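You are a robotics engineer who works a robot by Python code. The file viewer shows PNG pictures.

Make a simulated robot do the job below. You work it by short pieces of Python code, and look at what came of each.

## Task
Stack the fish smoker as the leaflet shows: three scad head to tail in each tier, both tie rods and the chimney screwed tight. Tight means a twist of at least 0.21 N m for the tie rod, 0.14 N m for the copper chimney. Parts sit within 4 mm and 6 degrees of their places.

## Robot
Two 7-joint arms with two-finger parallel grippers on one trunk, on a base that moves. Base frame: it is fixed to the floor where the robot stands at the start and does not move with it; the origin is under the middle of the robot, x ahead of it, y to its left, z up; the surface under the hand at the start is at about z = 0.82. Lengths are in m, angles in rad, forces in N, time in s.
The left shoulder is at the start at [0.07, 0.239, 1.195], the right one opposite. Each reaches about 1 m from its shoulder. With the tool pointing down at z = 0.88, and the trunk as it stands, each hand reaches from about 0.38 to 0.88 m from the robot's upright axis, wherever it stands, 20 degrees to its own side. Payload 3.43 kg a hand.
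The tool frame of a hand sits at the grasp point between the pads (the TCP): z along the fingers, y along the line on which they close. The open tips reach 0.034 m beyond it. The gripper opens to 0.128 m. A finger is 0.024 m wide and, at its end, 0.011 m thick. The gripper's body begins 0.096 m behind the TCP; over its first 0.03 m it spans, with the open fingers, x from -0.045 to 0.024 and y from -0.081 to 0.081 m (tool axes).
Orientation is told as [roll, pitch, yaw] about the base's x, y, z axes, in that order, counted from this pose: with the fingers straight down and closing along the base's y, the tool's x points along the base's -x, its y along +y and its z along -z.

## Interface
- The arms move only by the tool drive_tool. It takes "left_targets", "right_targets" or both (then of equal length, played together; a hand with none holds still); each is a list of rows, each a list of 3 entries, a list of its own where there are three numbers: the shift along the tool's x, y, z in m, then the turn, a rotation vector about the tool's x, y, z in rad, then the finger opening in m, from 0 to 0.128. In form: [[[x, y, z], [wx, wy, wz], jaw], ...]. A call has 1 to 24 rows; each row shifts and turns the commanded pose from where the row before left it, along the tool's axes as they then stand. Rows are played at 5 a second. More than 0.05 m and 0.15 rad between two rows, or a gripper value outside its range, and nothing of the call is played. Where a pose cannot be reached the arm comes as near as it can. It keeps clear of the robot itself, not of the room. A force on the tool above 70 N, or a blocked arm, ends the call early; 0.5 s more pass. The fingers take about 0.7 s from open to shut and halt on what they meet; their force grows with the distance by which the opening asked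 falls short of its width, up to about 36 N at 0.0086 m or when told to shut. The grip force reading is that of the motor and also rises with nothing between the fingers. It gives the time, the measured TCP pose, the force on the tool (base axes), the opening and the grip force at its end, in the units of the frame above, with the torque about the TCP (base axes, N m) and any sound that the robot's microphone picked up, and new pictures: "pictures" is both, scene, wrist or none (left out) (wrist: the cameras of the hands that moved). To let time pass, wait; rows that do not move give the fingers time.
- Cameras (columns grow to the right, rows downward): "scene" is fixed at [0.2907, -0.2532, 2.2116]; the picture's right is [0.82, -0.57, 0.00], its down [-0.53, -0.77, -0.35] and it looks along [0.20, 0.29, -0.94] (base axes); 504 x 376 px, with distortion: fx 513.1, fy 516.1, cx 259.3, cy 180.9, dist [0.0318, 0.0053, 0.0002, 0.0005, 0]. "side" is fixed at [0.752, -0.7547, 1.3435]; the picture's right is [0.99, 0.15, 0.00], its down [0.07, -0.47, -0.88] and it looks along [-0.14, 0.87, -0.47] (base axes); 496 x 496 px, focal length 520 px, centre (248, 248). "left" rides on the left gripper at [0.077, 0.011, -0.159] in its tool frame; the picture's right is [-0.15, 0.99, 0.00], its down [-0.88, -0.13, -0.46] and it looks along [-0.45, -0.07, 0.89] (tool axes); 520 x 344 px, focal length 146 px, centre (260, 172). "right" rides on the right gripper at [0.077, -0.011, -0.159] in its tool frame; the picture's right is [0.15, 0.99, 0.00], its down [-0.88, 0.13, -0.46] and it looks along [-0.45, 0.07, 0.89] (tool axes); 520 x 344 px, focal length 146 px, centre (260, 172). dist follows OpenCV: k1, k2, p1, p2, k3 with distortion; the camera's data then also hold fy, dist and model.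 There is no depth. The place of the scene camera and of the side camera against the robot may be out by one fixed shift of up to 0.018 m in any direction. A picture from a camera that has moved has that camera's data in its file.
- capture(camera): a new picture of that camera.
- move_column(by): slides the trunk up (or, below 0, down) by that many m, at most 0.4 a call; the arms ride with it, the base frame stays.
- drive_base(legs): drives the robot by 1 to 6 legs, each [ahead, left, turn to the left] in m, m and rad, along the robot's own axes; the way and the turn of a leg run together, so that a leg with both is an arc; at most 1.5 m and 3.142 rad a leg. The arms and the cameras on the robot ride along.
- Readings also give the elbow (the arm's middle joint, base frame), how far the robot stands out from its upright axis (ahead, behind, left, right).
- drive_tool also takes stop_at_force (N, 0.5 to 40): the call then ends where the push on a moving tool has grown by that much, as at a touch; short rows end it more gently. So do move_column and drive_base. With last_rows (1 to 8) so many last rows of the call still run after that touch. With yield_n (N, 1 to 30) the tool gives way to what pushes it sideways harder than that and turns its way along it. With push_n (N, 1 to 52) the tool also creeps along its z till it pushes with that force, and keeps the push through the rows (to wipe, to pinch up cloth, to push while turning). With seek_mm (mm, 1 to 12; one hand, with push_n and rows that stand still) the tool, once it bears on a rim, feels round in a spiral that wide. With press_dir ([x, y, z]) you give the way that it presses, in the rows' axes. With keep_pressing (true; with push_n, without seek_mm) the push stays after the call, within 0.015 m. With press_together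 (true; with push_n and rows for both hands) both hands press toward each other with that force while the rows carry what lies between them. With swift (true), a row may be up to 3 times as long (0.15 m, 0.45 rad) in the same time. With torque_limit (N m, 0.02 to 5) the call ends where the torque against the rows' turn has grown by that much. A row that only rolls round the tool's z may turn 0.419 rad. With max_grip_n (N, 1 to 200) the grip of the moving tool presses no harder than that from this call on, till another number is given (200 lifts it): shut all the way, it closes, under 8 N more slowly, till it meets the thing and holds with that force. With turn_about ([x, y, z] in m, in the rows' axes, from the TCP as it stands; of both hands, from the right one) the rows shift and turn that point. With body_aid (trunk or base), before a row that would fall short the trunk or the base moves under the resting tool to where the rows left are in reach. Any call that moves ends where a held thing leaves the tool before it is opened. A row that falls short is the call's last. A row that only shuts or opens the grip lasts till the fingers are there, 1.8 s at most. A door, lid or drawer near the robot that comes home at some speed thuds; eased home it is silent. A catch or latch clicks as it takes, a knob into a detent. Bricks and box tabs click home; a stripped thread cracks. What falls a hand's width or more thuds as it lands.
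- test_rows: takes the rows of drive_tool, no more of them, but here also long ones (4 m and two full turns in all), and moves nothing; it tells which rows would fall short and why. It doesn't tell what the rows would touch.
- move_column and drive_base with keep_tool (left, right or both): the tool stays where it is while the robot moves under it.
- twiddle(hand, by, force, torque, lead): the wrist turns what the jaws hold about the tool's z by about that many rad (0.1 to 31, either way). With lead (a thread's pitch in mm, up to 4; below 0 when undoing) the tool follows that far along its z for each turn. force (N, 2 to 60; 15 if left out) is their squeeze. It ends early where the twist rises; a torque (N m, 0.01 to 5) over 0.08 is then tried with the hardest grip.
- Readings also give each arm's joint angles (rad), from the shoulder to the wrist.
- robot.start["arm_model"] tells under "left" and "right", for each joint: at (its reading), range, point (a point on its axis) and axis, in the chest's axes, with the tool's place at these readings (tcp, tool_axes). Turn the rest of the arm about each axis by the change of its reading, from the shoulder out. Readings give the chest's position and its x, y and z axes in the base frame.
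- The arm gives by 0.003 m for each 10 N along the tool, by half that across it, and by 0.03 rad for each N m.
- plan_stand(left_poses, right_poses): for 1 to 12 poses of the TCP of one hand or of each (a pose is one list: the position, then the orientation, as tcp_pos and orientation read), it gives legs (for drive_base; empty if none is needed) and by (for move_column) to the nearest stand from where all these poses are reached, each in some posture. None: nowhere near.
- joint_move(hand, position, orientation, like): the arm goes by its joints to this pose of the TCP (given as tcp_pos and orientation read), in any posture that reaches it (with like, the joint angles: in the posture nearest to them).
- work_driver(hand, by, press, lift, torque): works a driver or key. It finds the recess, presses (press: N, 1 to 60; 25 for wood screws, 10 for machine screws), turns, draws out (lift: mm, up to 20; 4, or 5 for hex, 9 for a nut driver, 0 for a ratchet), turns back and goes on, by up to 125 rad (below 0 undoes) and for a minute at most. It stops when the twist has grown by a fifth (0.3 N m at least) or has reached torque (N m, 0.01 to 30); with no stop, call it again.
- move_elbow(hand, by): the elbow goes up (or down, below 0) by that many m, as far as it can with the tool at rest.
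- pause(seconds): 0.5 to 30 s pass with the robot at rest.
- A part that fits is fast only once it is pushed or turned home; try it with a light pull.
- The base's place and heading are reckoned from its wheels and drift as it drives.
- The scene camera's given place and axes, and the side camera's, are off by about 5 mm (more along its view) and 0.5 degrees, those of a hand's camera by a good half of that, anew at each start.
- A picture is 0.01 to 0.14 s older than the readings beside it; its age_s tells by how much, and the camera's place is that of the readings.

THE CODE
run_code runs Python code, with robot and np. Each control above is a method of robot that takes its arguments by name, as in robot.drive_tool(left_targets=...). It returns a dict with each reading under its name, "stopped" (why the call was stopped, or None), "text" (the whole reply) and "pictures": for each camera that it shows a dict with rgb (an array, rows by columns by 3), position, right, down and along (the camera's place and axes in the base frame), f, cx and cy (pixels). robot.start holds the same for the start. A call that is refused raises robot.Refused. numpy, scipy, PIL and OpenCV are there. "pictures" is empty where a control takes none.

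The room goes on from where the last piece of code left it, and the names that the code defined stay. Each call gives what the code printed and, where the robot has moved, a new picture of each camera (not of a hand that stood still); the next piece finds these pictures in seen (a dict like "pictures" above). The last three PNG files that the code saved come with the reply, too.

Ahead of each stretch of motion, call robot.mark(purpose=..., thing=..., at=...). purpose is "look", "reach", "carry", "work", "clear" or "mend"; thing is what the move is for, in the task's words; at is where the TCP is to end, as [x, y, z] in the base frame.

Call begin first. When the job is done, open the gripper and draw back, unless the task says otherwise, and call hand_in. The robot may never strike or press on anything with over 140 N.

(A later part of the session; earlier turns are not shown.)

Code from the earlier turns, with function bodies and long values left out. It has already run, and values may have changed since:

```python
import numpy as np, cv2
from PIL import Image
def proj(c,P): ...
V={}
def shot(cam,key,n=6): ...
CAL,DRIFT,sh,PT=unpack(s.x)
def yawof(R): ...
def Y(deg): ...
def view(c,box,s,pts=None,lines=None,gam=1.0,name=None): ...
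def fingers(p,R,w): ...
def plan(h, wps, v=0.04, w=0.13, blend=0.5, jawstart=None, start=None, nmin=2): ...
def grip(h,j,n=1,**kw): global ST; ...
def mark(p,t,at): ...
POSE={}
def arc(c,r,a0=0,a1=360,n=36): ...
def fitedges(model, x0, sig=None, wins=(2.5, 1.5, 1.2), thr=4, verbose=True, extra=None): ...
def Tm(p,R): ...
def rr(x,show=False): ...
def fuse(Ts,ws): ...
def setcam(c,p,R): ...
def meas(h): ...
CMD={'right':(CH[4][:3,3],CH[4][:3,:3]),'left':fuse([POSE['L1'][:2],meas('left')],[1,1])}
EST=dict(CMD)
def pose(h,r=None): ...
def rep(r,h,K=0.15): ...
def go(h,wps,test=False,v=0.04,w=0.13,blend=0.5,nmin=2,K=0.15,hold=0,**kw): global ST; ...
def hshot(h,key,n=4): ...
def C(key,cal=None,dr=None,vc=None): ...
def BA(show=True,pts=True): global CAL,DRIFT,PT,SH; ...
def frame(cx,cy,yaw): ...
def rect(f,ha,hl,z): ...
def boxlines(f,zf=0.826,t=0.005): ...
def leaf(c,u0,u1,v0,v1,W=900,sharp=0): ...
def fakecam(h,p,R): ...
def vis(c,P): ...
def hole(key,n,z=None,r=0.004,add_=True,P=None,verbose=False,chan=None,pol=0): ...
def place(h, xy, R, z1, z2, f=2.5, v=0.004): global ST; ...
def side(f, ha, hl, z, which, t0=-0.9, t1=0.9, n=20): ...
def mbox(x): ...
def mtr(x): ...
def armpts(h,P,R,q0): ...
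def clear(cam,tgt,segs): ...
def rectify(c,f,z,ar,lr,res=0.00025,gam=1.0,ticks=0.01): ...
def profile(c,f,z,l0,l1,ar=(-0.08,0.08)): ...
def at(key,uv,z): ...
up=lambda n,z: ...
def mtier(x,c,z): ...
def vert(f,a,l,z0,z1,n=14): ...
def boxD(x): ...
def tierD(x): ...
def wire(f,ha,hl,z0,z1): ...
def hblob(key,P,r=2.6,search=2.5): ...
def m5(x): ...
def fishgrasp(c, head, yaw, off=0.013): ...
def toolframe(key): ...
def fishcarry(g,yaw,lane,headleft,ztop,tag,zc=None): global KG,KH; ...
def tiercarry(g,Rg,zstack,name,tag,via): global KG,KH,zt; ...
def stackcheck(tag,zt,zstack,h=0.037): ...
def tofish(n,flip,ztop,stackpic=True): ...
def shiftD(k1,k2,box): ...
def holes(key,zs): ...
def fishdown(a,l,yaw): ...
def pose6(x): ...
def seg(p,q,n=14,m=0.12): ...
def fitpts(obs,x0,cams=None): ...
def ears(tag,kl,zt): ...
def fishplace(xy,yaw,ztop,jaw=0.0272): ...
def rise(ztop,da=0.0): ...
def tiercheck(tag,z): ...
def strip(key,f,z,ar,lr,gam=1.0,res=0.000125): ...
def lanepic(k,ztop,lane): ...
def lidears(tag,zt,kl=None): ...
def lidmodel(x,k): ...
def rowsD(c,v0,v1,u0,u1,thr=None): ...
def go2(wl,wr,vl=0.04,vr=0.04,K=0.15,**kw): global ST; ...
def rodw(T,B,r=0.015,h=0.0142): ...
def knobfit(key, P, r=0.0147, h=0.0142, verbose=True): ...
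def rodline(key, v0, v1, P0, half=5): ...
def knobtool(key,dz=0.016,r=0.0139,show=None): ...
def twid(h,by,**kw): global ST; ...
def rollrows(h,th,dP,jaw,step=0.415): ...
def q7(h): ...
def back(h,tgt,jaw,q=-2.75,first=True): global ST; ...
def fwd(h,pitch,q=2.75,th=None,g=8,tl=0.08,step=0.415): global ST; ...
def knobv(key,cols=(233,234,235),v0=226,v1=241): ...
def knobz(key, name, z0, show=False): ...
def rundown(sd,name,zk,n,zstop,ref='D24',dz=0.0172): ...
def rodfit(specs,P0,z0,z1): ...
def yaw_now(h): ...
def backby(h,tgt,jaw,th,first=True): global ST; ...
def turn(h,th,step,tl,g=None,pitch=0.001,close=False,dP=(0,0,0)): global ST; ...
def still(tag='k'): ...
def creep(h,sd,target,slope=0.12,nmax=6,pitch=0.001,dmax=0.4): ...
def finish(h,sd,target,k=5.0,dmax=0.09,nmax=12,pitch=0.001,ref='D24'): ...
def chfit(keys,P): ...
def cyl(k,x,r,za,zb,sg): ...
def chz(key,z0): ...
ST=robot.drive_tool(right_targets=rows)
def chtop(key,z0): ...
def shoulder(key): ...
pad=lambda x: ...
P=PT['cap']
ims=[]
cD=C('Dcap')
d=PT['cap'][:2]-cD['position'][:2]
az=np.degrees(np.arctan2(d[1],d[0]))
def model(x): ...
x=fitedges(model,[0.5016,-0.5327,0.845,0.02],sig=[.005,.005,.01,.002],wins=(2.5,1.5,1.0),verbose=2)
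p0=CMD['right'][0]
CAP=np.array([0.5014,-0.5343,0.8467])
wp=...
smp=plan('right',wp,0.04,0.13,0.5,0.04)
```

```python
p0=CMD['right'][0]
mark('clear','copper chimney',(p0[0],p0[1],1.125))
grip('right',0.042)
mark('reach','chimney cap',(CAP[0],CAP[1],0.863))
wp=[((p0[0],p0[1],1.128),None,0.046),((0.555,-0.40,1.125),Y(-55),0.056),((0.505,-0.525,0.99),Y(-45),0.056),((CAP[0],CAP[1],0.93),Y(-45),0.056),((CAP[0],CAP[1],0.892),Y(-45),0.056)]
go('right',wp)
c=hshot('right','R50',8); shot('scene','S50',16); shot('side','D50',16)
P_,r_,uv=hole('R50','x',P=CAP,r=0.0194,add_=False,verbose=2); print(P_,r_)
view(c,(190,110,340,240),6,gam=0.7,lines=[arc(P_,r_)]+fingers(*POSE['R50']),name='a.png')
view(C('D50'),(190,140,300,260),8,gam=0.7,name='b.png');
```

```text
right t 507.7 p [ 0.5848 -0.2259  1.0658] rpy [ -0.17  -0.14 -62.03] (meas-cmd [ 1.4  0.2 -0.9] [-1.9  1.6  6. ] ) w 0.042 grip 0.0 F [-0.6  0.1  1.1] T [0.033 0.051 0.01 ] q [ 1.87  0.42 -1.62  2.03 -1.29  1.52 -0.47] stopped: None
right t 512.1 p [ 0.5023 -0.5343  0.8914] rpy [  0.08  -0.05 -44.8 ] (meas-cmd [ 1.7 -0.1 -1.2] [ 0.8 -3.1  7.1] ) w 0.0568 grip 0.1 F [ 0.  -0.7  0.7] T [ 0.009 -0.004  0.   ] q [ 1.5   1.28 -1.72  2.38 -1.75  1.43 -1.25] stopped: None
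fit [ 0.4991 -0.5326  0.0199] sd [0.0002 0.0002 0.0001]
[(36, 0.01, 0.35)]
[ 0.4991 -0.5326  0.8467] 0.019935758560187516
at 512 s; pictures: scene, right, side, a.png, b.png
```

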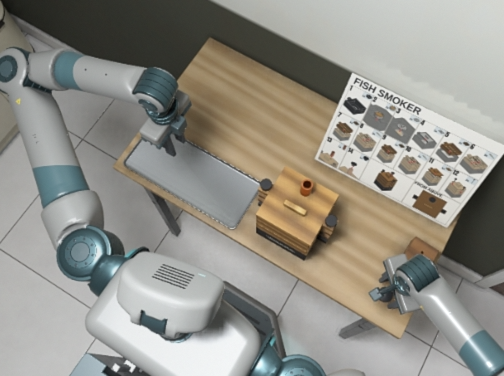

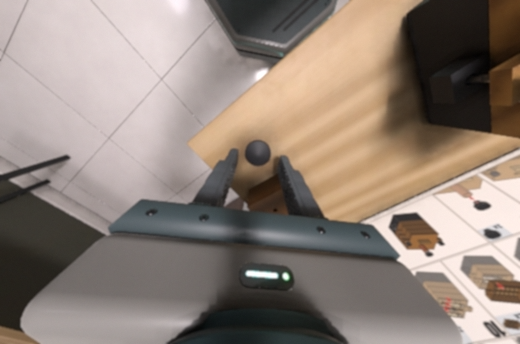

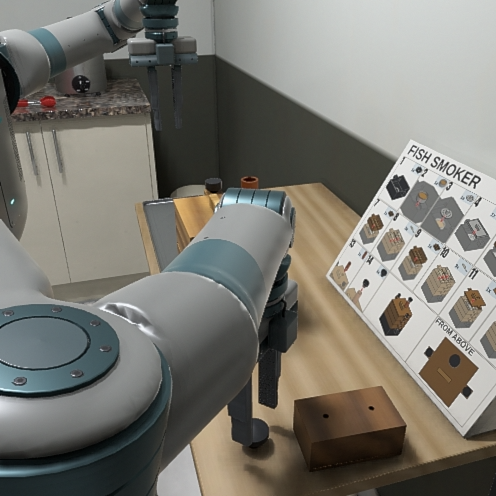

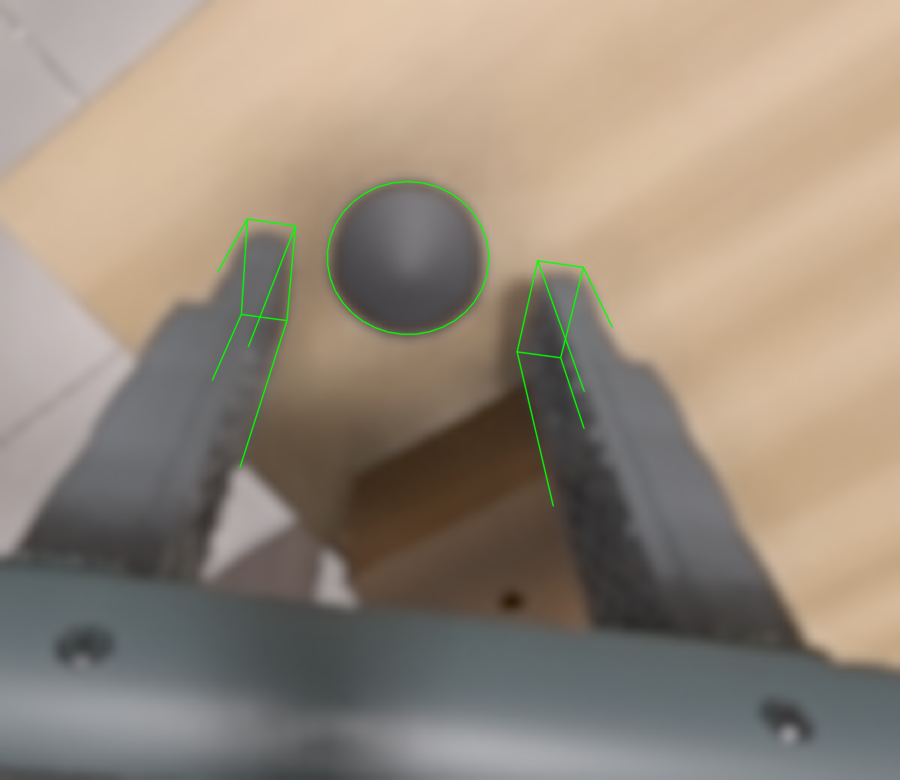

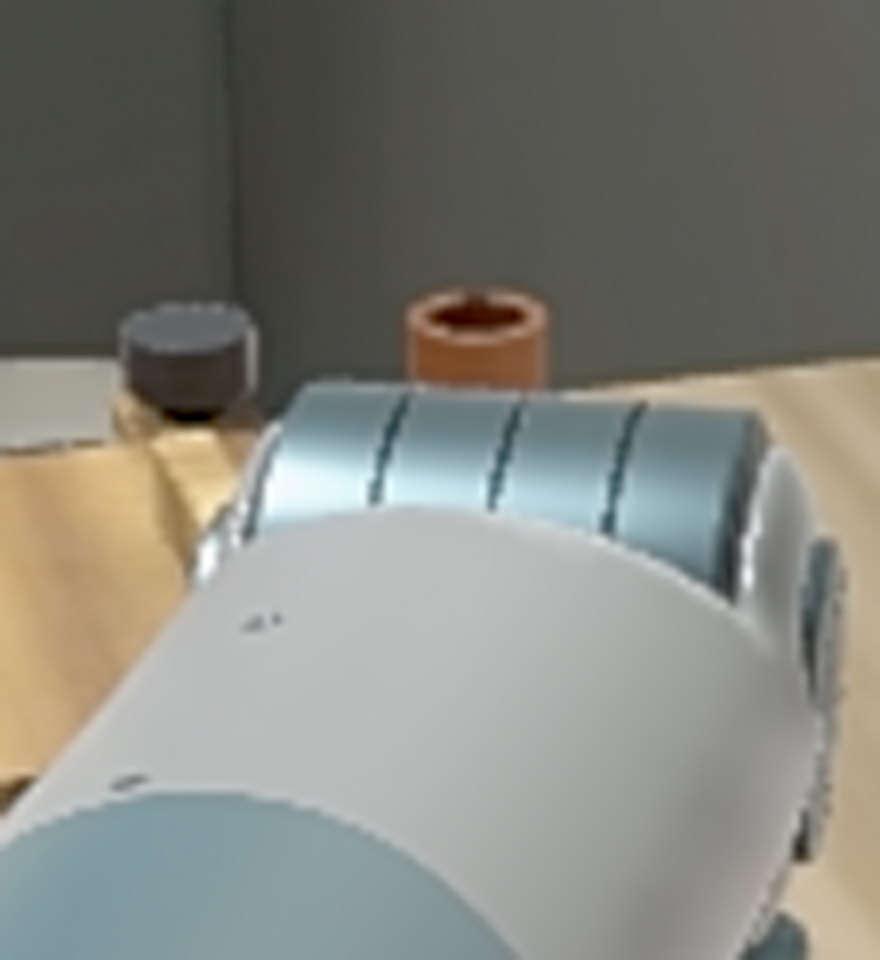

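```python
x=knobfit('R50',CAP,r=0.0194,h=0.009,verbose=2)
cS=C('S50'); CH=np.array([0.5839,-0.2264,1.0615])
u,v=proj(cS,CH).astype(int)
a=view(cS,(u-12,v-12,u+13,v+13),24,gam=0.8)
cD=C('D50'); u,v=proj(cD,CH).astype(int)
b=view(cD,(u-12,v-12,u+13,v+13),24,gam=0.8)
Image.fromarray(np.hstack([a,b])).save('a.png')
print(PT.keys())
ims=[]
for k,P in [('R38',(0.7104,-0.3531,0.887)),('R39',None),('R40',None),('R42',None)]:
    c=C(k); p,R,w=POSE[k]
    print(k,p,w)
    P=np.array(P) if P else p+[0,0,-0.005]
    u,v=proj(c,P).astype(int)
    ims.append(view(c,(u-18,v-18,u+18,v+18),10,gam=0.8))
Image.fromarray(np.hstack(ims)).save('b.png')
```

```text
fit [ 0.4999 -0.5334  0.0192] sd [0.0001 0.0001 0.0001]
[(24, -0.04, 0.09), (24, 0.05, 0.08)]
dict_keys(['ALh', 'ARh', 'BLh', 'BRh', 'CLh', 'CRh', 'bFL', 'bFR', 'bLh', 'bNL', 'bNR', 'bNRb', 'bRh', 'blkF', 'blkN', 'cap', 'chim', 'disc', 'knob', 'lLh', 'pan', 'ring', 'rodF', 'rodN', 'tFL', 'tFR', 'tNL', 'tNR', 'eRF', 'eRN', 'lRh'])
R38 [ 0.7104 -0.3531  0.9278] 0.0474
R39 [ 0.7118 -0.3543  0.8849] 0.0269
R40 [ 0.5845 -0.2269  1.0797] 0.0269
R42 [ 0.5833 -0.2267  1.071 ] 0.0269
at 512 s; pictures: a.png, b.png
```

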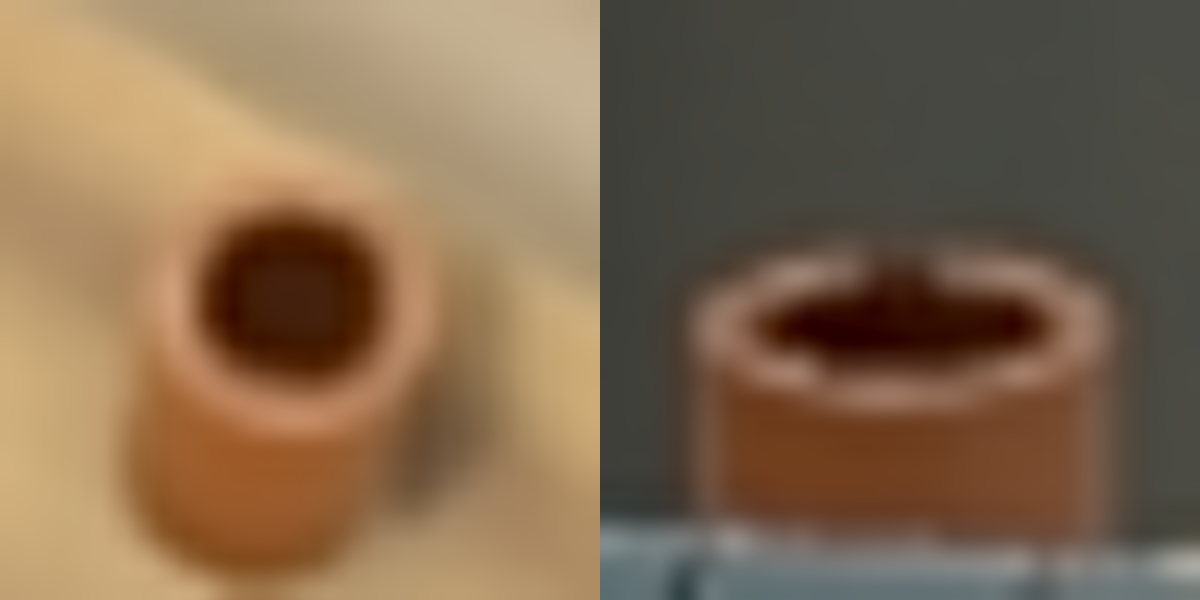

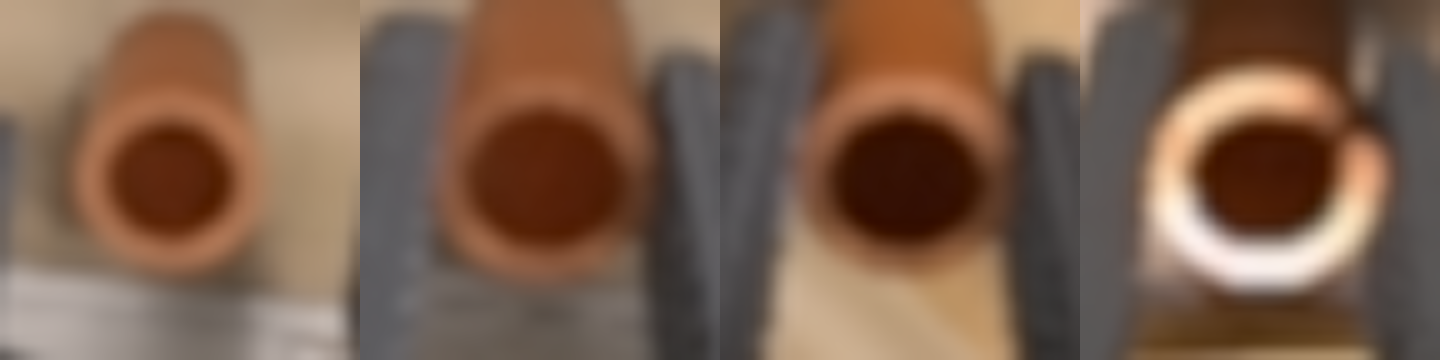

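```python
cD=C('D50')
a=view(cD,(215,375,295,460),10,gam=0.55,lines=fingers(*POSE['R50'])+[arc(CAP,0.0194)])
b=view(cD,(215,375,295,460),10,gam=0.55)
Image.fromarray(np.hstack([a,b])).save('a.png')
print(CMD['right'][0],EST['right'][0],[meas('right')[0].round(4) for _ in range(3)])
```

```text
[ 0.5017 -0.5343  0.8918] [ 0.5023 -0.5343  0.8914] [array([ 0.5031, -0.5344,  0.8908]), array([ 0.5031, -0.5344,  0.8908]), array([ 0.5031, -0.5344,  0.8908])]
at 512 s; pictures: a.png
```

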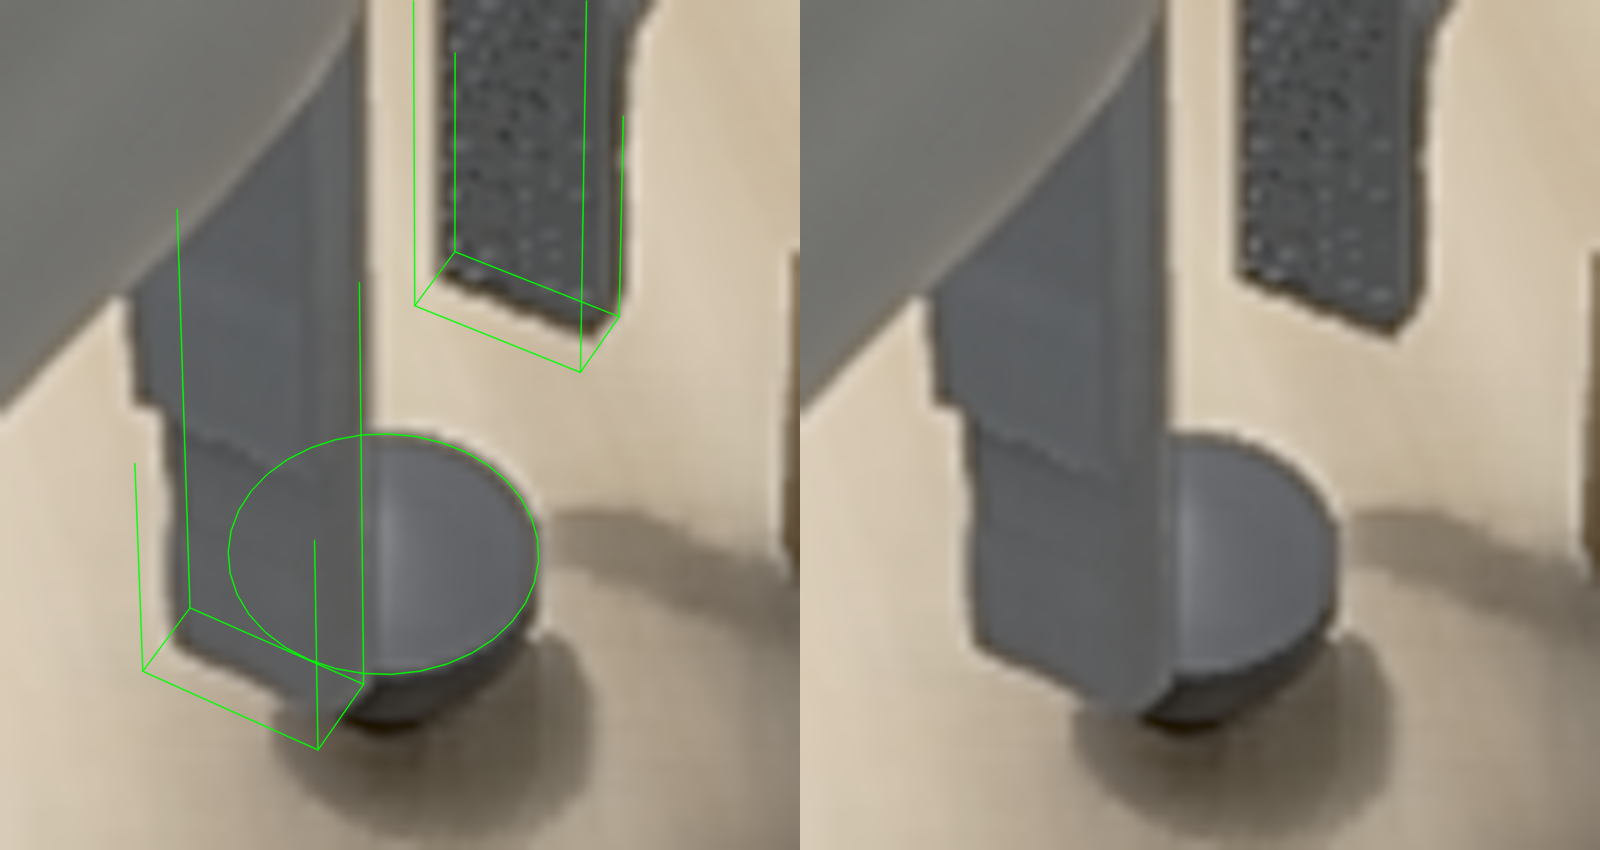

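```python
mark('reach','chimney cap',(0.4995,-0.5333,0.863))
go('right',[((0.4992,-0.5333,0.878),Y(-45),0.053),((0.4992,-0.5333,0.8632),Y(-45),0.050)],v=0.015)
c=hshot('right','R51',8)
x=knobfit('R51',CAP,r=0.0194,h=0.009,verbose=2)
p,R,w=POSE['R51']; off=R.T@(np.r_[x[:2],p[2]]-p); print('offset in tool',(off*1000).round(2))
if abs(off[0])<0.002 and abs(off[1])<0.0015:
    grip('right',0.0,max_grip_n=20)
    c=hshot('right','R52',8); shot('side','D52',16)
    x=knobfit('R52',CAP,r=0.0194,h=0.009,verbose=2)
    p,R,w=POSE['R52']; off=R.T@(np.r_[x[:2],p[2]]-p); print('offset in tool',(off*1000).round(2))
    view(c,(200,120,330,240),7,gam=0.7,name='a.png')
    view(C('D52'),(215,385,295,465),10,gam=0.55,name='b.png')
```

```text
right t 513.7 p [ 0.5003 -0.534   0.8628] rpy [  0.04   0.01 -44.82] (meas-cmd [ 2.2 -1.3 -0.8] [ 1.2 -0.5  6.4] ) w 0.0495 grip 0.0 F [-0.  -0.8  0.5] T [ 0.001 -0.022 -0.02 ] q [ 1.54  1.26 -1.83  2.37 -1.79  1.37 -1.23] stopped: None
fit [ 0.5005 -0.5346  0.0194] sd [0.0001 0.0001 0.0001]
[(23, -0.04, 0.16), (24, -0.03, 0.2)]
offset in tool [-0.55 -0.3  -0.  ]
right t 514.8 p [ 0.5008 -0.5338  0.8626] rpy [  0.06   0.05 -44.78] (meas-cmd [ 2.5 -0.6 -0.9] [ 2.2 -0.1  5.7] ) w 0.0392 grip 17.1 F [-0.7  0.4 -0.4] T [0.013 0.005 0.   ] q [ 1.54  1.26 -1.83  2.37 -1.79  1.37 -1.24] stopped: None
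fit [ 0.5016 -0.5341  0.0194] sd [0.0002 0.0001 0.0001]
[(17, -0.02, 0.2), (21, -0.02, 0.34)]
offset in tool [-0.79  0.38 -0.  ]
at 515 s; pictures: scene, right, side, a.png, b.png
```

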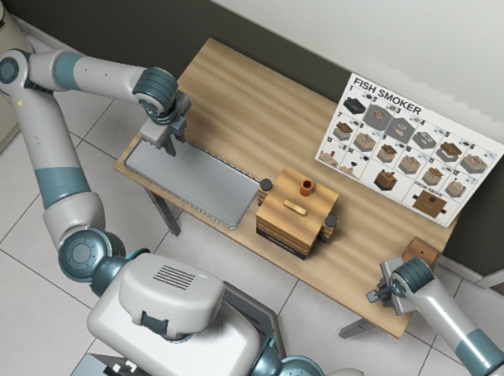

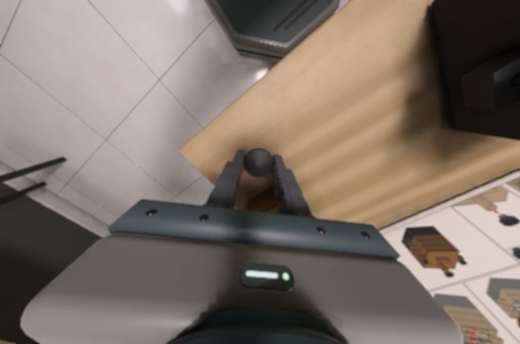

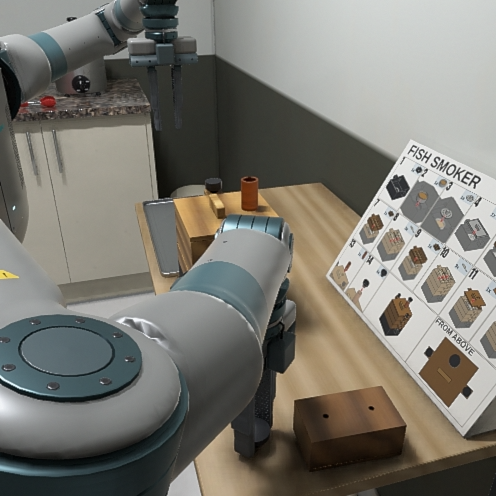

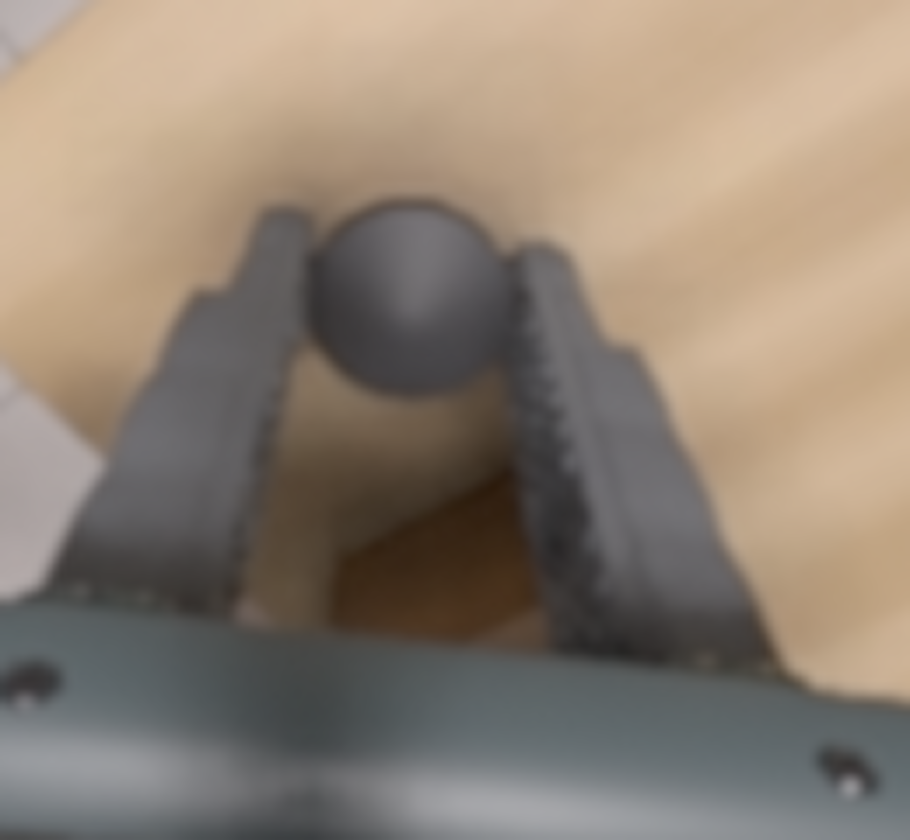

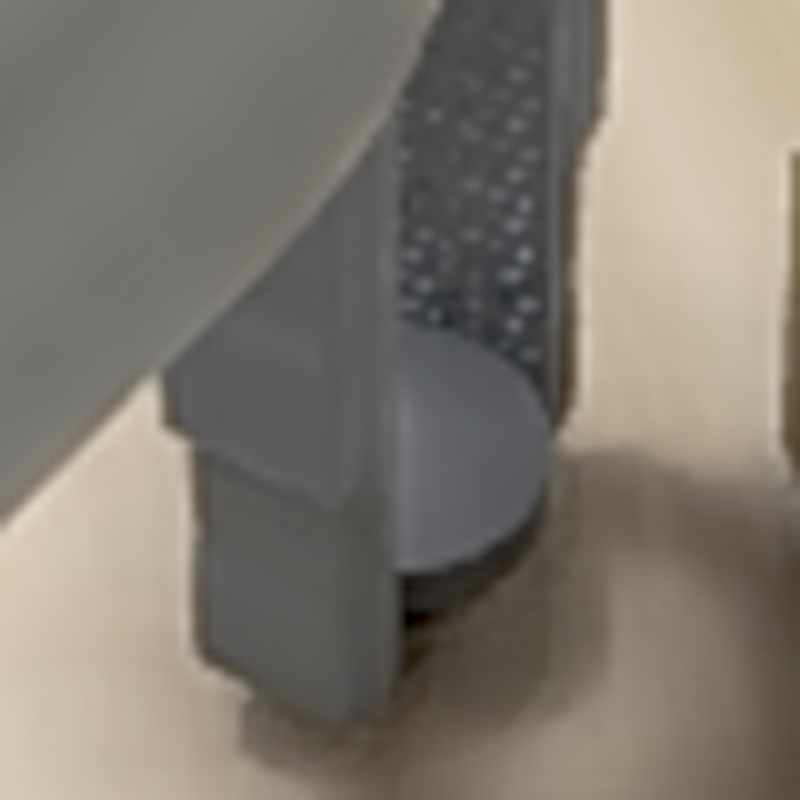

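```python
p0=CMD['right'][0]
mark('carry','chimney cap',(0.5838,-0.226,1.087))
wp=[((p0[0],p0[1],0.93),None,None),((0.508,-0.515,1.01),Y(-50),None),((0.555,-0.39,1.13),Y(-62),None),((0.5836,-0.2260,1.135),Y(-75),None),((0.5836,-0.2260,1.109),Y(-75),None)]
smp=plan('right',wp,0.036,0.13,0.5,0.0)
print([tuple(s[0].round(3)) for s in smp[-7:]])
go('right',wp,v=0.036,hold=1)
c=hshot('right','R53',8); shot('side','D53',20); shot('scene','S53',12)
view(c,(200,100,330,230),7,gam=0.7,name='a.png')
view(C('D53'),(220,135,285,215),12,gam=0.65,name='b.png');
```

```text
[(np.float64(0.556), np.float64(-0.379), np.float64(1.126)), (np.float64(0.563), np.float64(-0.346), np.float64(1.131)), (np.float64(0.569), np.float64(-0.311), np.float64(1.132)), (np.float64(0.575), np.float64(-0.276), np.float64(1.133)), (np.float64(0.58), np.float64(-0.245), np.float64(1.13)), (np.float64(0.584), np.float64(-0.226), np.float64(1.121)), (np.float64(0.584), np.float64(-0.226), np.float64(1.109))]
right t 519.3 p [ 0.5831 -0.2259  1.109 ] rpy [  0.11  -0.04 -74.88] (meas-cmd [-0.9  0.1  0. ] [-0.4 -4.   4.2] ) w 0.0392 grip 17.6 F [-0.4 -0.2 -0.2] T [-0.009  0.004 -0.03 ] q [ 1.97  0.42 -1.61  2.   -1.2   1.53 -0.28] stopped: None
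at 519 s; pictures: scene, right, side, a.png, b.png
```

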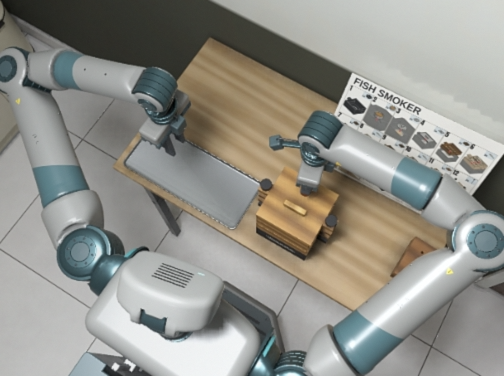

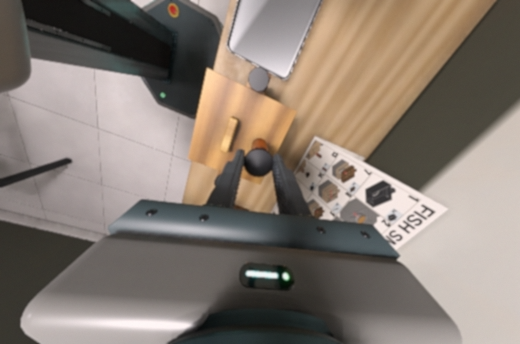

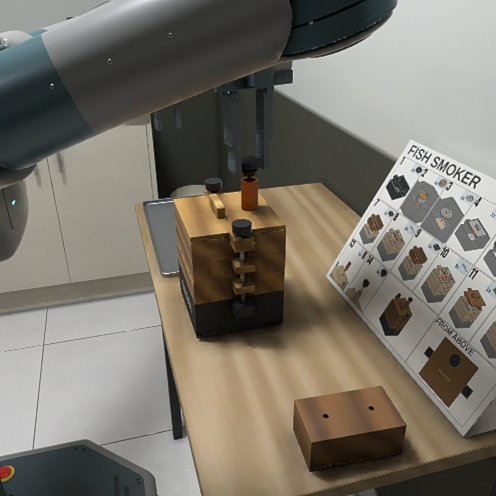

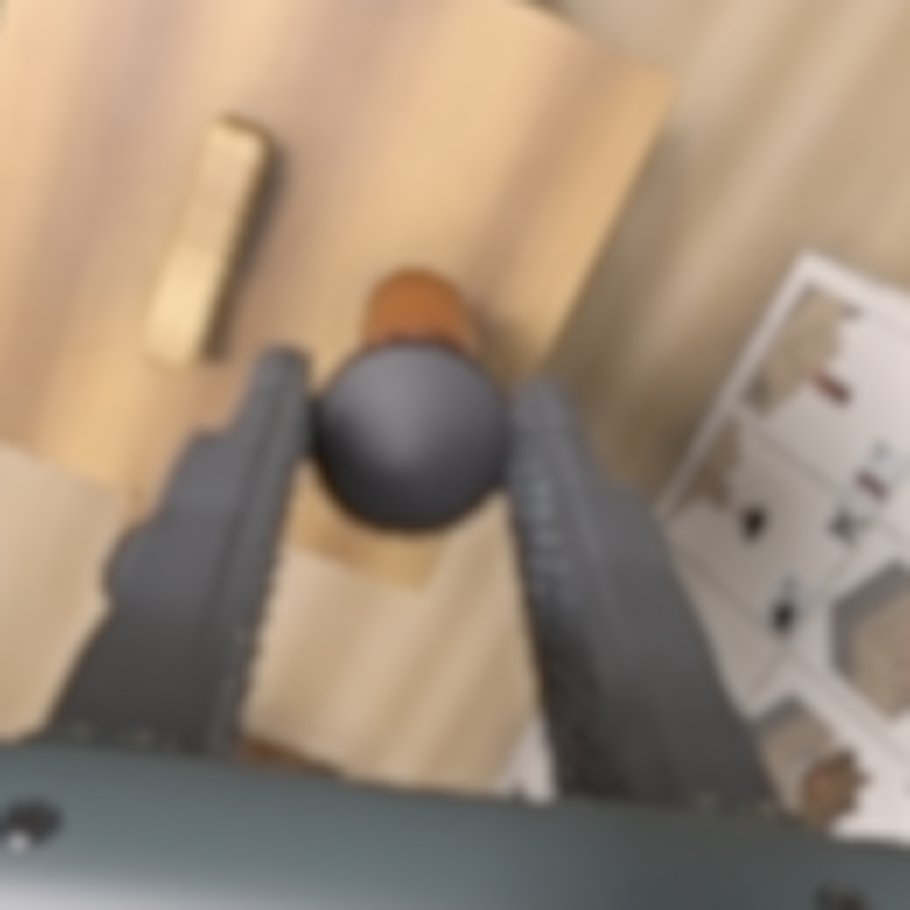

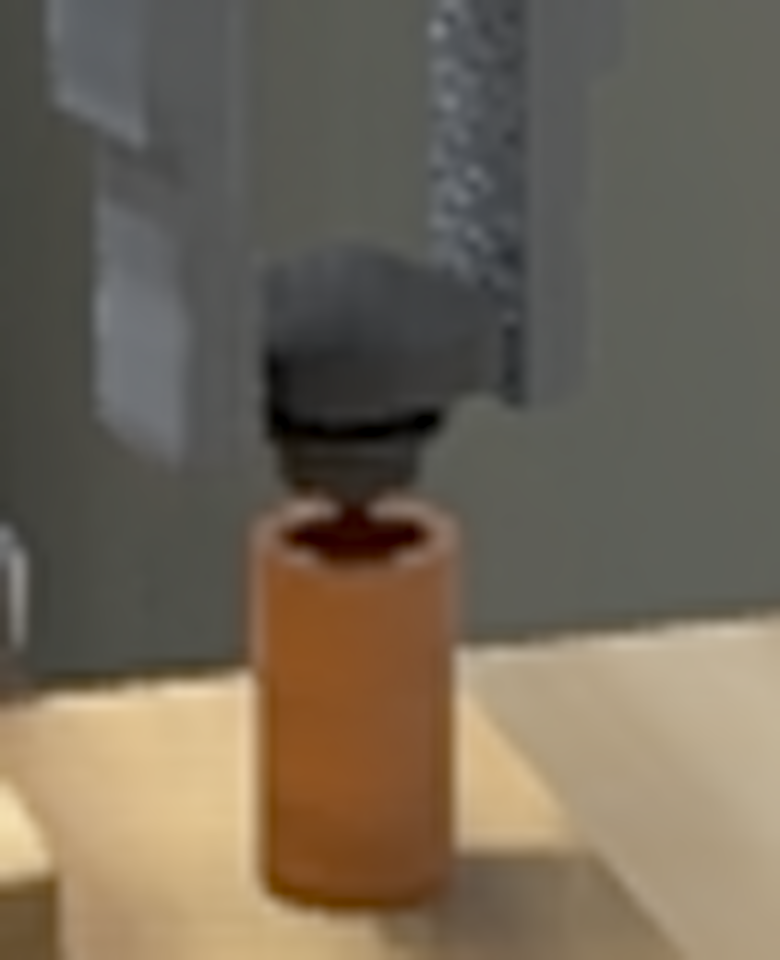

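```python
cD=C('D53'); g=cD['flt'].mean(2)
np.set_printoptions(linewidth=200)
print('cols',list(range(238,262)))
for r in list(range(168,178))+[184,190,196]: print(r,np.round(g[r,238:262]).astype(int))
p,R,w=POSE['R53']; c=C('R53')
zc=p[2]-(0.8626-0.8467)
xc=knobfit('R53',[p[0],p[1],zc],r=0.0194,h=0.009,verbose=2); print('cap off tool',(R.T@(np.r_[xc[:2],p[2]]-p)*1000).round(2))
# chimney foot on the lid and the left knob as seen by the hand camera
d=CH[:2]-c['position'][:2]; az=np.degrees(np.arctan2(d[1],d[0]))
def model(x):
    side=lambda sg:np.array([[x[0]+0.0135*np.cos(np.radians(az+sg*98)),x[1]+0.0135*np.sin(np.radians(az+sg*98)),z] for z in np.linspace(1.012,1.04,8)])
    return [(c,arc([x[0],x[1],1.0095],0.0135,az+100,az+260,20)),(c,side(1)),(c,side(-1))]
xf=fitedges(model,CH[:2],sig=[.004,.004],wins=(3,1.5,1.0),verbose=2)
view(c,(225,115,295,190),12,gam=0.8,lines=[e[1] for e in model(xf)]+[arc([xc[0],xc[1],zc],xc[2])],name='a.png')
print('cap - chimney',(xc[:2]-xf)*1000, 'tool',(R.T@np.r_[xc[:2]-xf,0]*1000).round(2))
# same fit on earlier pictures in which the held chimney was concentric
for k in ['R42']:
    c=C(k); p2,R2,_=POSE[k]; print(k,p2,yawof(R2))
```

```text
cols [238, 239, 240, 241, 242, 243, 244, 245, 246, 247, 248, 249, 250, 251, 252, 253, 254, 255, 256, 257, 258, 259, 260, 261]
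168 [48 45 49 40  9  6 13 16 16 18 19 19 20 22 23 27 28 29 28 33 47 55 56 48]
169 [47 46 51 40  7  1  8 14 15 20 20 20 21 22 16 14  8  3  9 38 55 55 55 55]
170 [48 48 51 46  9  0  1  2  2  7  6  4  2  2  1  1  0  0 14 45 54 54 54 53]
171 [47 46 50 45 16  5  3  3  2  2  1  1  1  2  6 10 11 20 39 55 54 53 52 53]
172 [47 45 49 48 40 15  9 12 15 14 15 16 20 22 23 21 21 43 54 54 52 53 53 53]
173 [46 45 47 46 44 20  9  9 10 10 11 12 14 15 17 17 22 47 53 52 51 53 53 53]
174 [44 43 46 48 45 23 12 13 15 16 15 16 17 16 16 15 23 48 52 52 52 52 53 53]
175 [45 45 45 47 47 39 17 10 15 14 16 17 16 15 19 21 37 50 51 51 51 52 53 53]
176 [44 44 45 46 45 48 44 39 41 25 15 16 16 28 48 51 53 52 49 49 51 52 52 53]
177 [43 44 44 46 48 60 82 93 73 57 18  7 19 60 71 77 81 75 59 52 50 52 52 53]
184 [43 42 44 65 53 50 50 50 51 53 53 53 53 52 53 53 53 53 55 62 56 52 52 53]
190 [ 38  44  56  64  54  54  54  54  54  53  53  53  52  52  52  51  51  50  49  64 133 135 131 130]
196 [161 164 170  98  51  51  53  53  53  52  52  52  52  52  52  52  52  52  46  64 146 152 152 147]
fit [ 0.5839 -0.2259  0.0194] sd [0.0001 0.0001 0.0001]
[(24, -0.03, 0.17), (20, 0.08, 0.39)]
cap off tool [-0.18  0.7   0.  ]
fit [ 0.5849 -0.2264] sd [0.0001 0.0002]
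[(20, -0.02, 0.24), (6, -0.07, 0.55), (8, -0.02, 0.14)]
cap - chimney [-1.0685  0.4613] tool [ 0.72 -0.91 -0.  ]
R42 [ 0.5833 -0.2267  1.071 ] [ -0.0841  -0.1569 170.9794]
at 519 s; pictures: a.png
```

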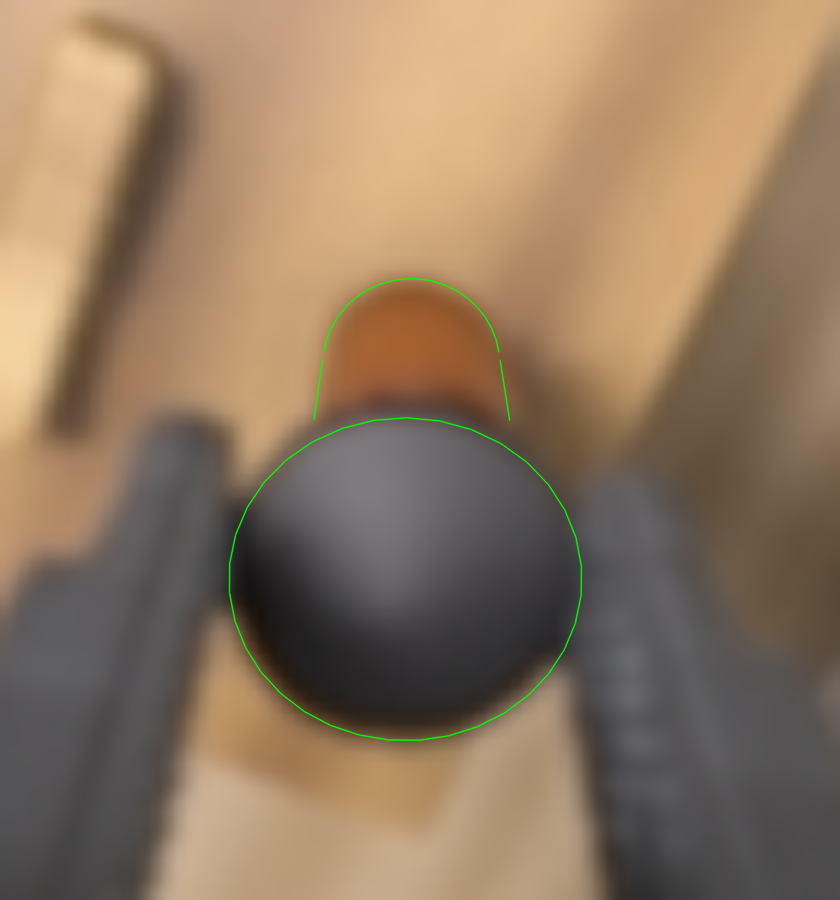

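```python
print(CMD['right'][0])
xy=CMD['right'][0][:2]+[0.0010,-0.0003]
mark('carry','chimney cap',(xy[0],xy[1],1.092))
place('right',xy,Y(-75),1.105,1.087,f=5,v=0.003)
print(ST['text'][-300:])
shot('side','D54',16); c=hshot('right','R54',6)
view(C('D54'),(220,135,285,215),12,gam=0.65,name='b.png');
```

```text
[ 0.5835 -0.226   1.109 ]
right t 521.1 p [ 0.5836 -0.2258  1.0983] rpy [  0.07   0.11 -74.73] (meas-cmd [-0.9  0.5 11.3] [ 2.2 -0.6  4.7] ) w 0.0392 grip 17.4 F [-2.7  1.8 -2.3] T [ 0.073  0.067 -0.03 ] q [ 1.95  0.42 -1.62  2.   -1.22  1.52 -0.27] stopped: stopped in row 7 (right hand): the force on the tool changed by as much as was asked; the commanded pose now lies on the row's line, as far along as the tool got
   ["stopped in row 7 (right hand): the force on the tool changed by as much as was asked; the commanded pose now lies on the row's line, as far along as the tool got"]
 0.448]
chest position: [0.1671, -0.1208, 1.1924]
chest axes: [[0.9174, 0.398, -0.0035], [-0.398, 0.9174, -0.0012], [0.0027, 0.0025, 1.0]]
stopped in row 7 (right hand): the force on the tool changed by as much as was asked; the commanded pose now lies on the row's line, as far along as the tool got
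at 521 s; pictures: scene, right, side, b.png
```

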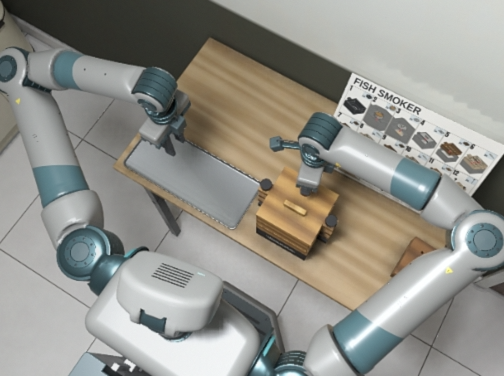

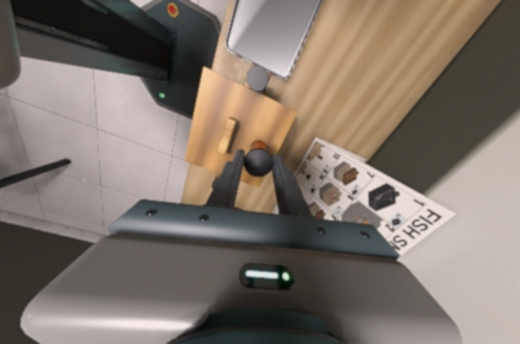

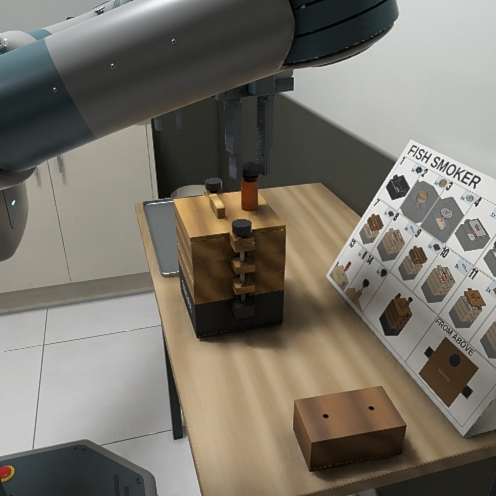

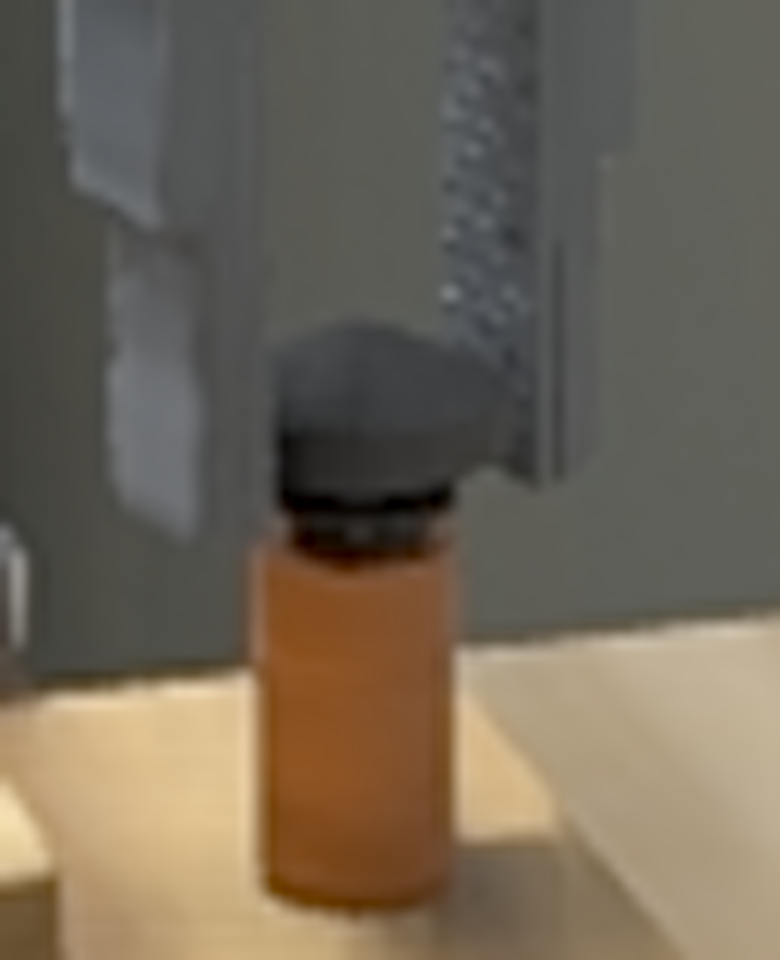

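```python
p0=CMD['right'][0].copy(); print(p0)
xy=p0[:2]+[-0.0003,0.00025]
mark('work','chimney cap',(xy[0],xy[1],1.092))
place('right',xy,CMD['right'][1],p0[2]-0.001,1.0865,f=20,v=0.0015)
print(ST['text'][-400:])
shot('side','D55',16); c=hshot('right','R55',6)
view(C('D55'),(220,135,285,215),12,gam=0.65,name='b.png');
```

```text
[ 0.5843 -0.2262  1.0983]
right t 523.5 p [ 0.5838 -0.226   1.0898] rpy [  0.13   0.04 -74.86] (meas-cmd [-0.4  0.   6.6] [ 1.9 -3.9  3.4] ) w 0.0392 grip 16.9 F [ 0.4  1.5 13.5] T [0.01  0.072 0.02 ] q [ 1.94  0.42 -1.62  2.01 -1.23  1.52 -0.27] stopped: None
   ['heard: snap']
-1.23, 1.517, -0.269]
right_elbow: [0.7279, -0.3019, 1.3376]
right joints allow a turn about the tool's z of: [4.014, -2.793]
trunk travel left (down, up): [-0.673, 0.267]
robot x, y, heading: [0.1621, -0.1252, 0.41]
stands out: [0.552, 0.299, 0.669, 0.448]
chest position: [0.1655, -0.1209, 1.1923]
chest axes: [[0.9174, 0.398, -0.0028], [-0.398, 0.9174, -0.0013], [0.0021, 0.0023, 1.0]]
heard: snap
at 523 s; pictures: scene, right, side, b.png
```

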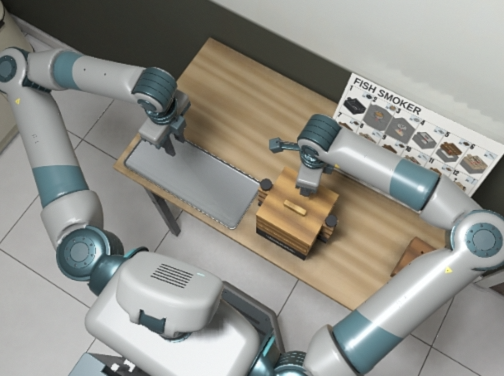

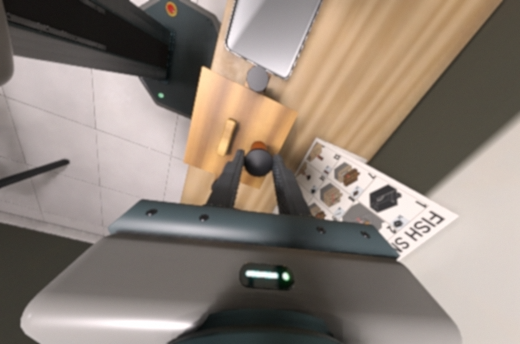

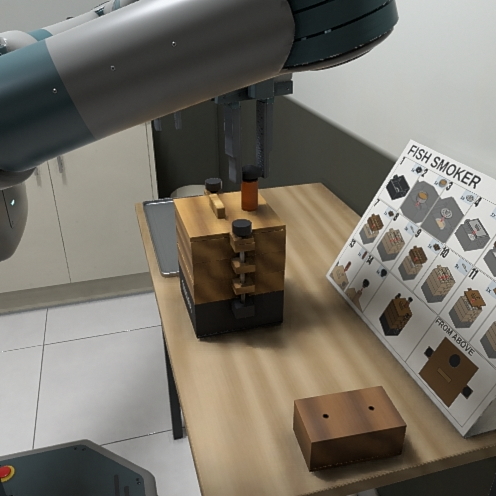

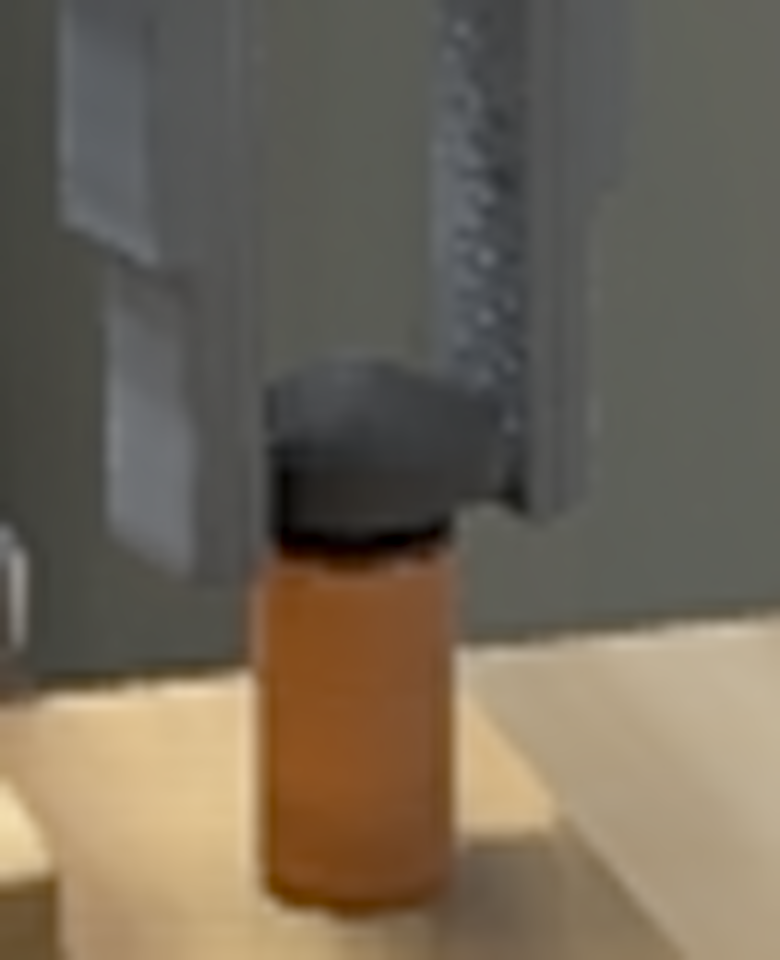

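```python
p0=CMD['right'][0].copy(); print(p0)
mark('work','chimney cap',(p0[0],p0[1],1.0935))
go('right',[((p0[0],p0[1],p0[2]+0.0058),None,None)],v=0.003,hold=2,K=0.0)
shot('side','D56',16)
print(shiftD('D55','D56',(243,164,259,183)).round(2))
view(C('D56'),(220,135,285,215),12,gam=0.65,name='b.png');
```

```text
[ 0.584  -0.226   1.0875]
right t 524.7 p [ 0.5837 -0.2259  1.093 ] rpy [  0.08   0.01 -74.84] (meas-cmd [-0.6  0.1 -0.6] [-0.3 -1.4  3.1] ) w 0.0392 grip 17.4 F [-1.6  1.9 -0.3] T [ 0.053  0.021 -0.01 ] q [ 1.94  0.42 -1.62  2.01 -1.23  1.52 -0.27] stopped: None
[-0.03 -0.03]
at 525 s; pictures: scene, side, b.png
```

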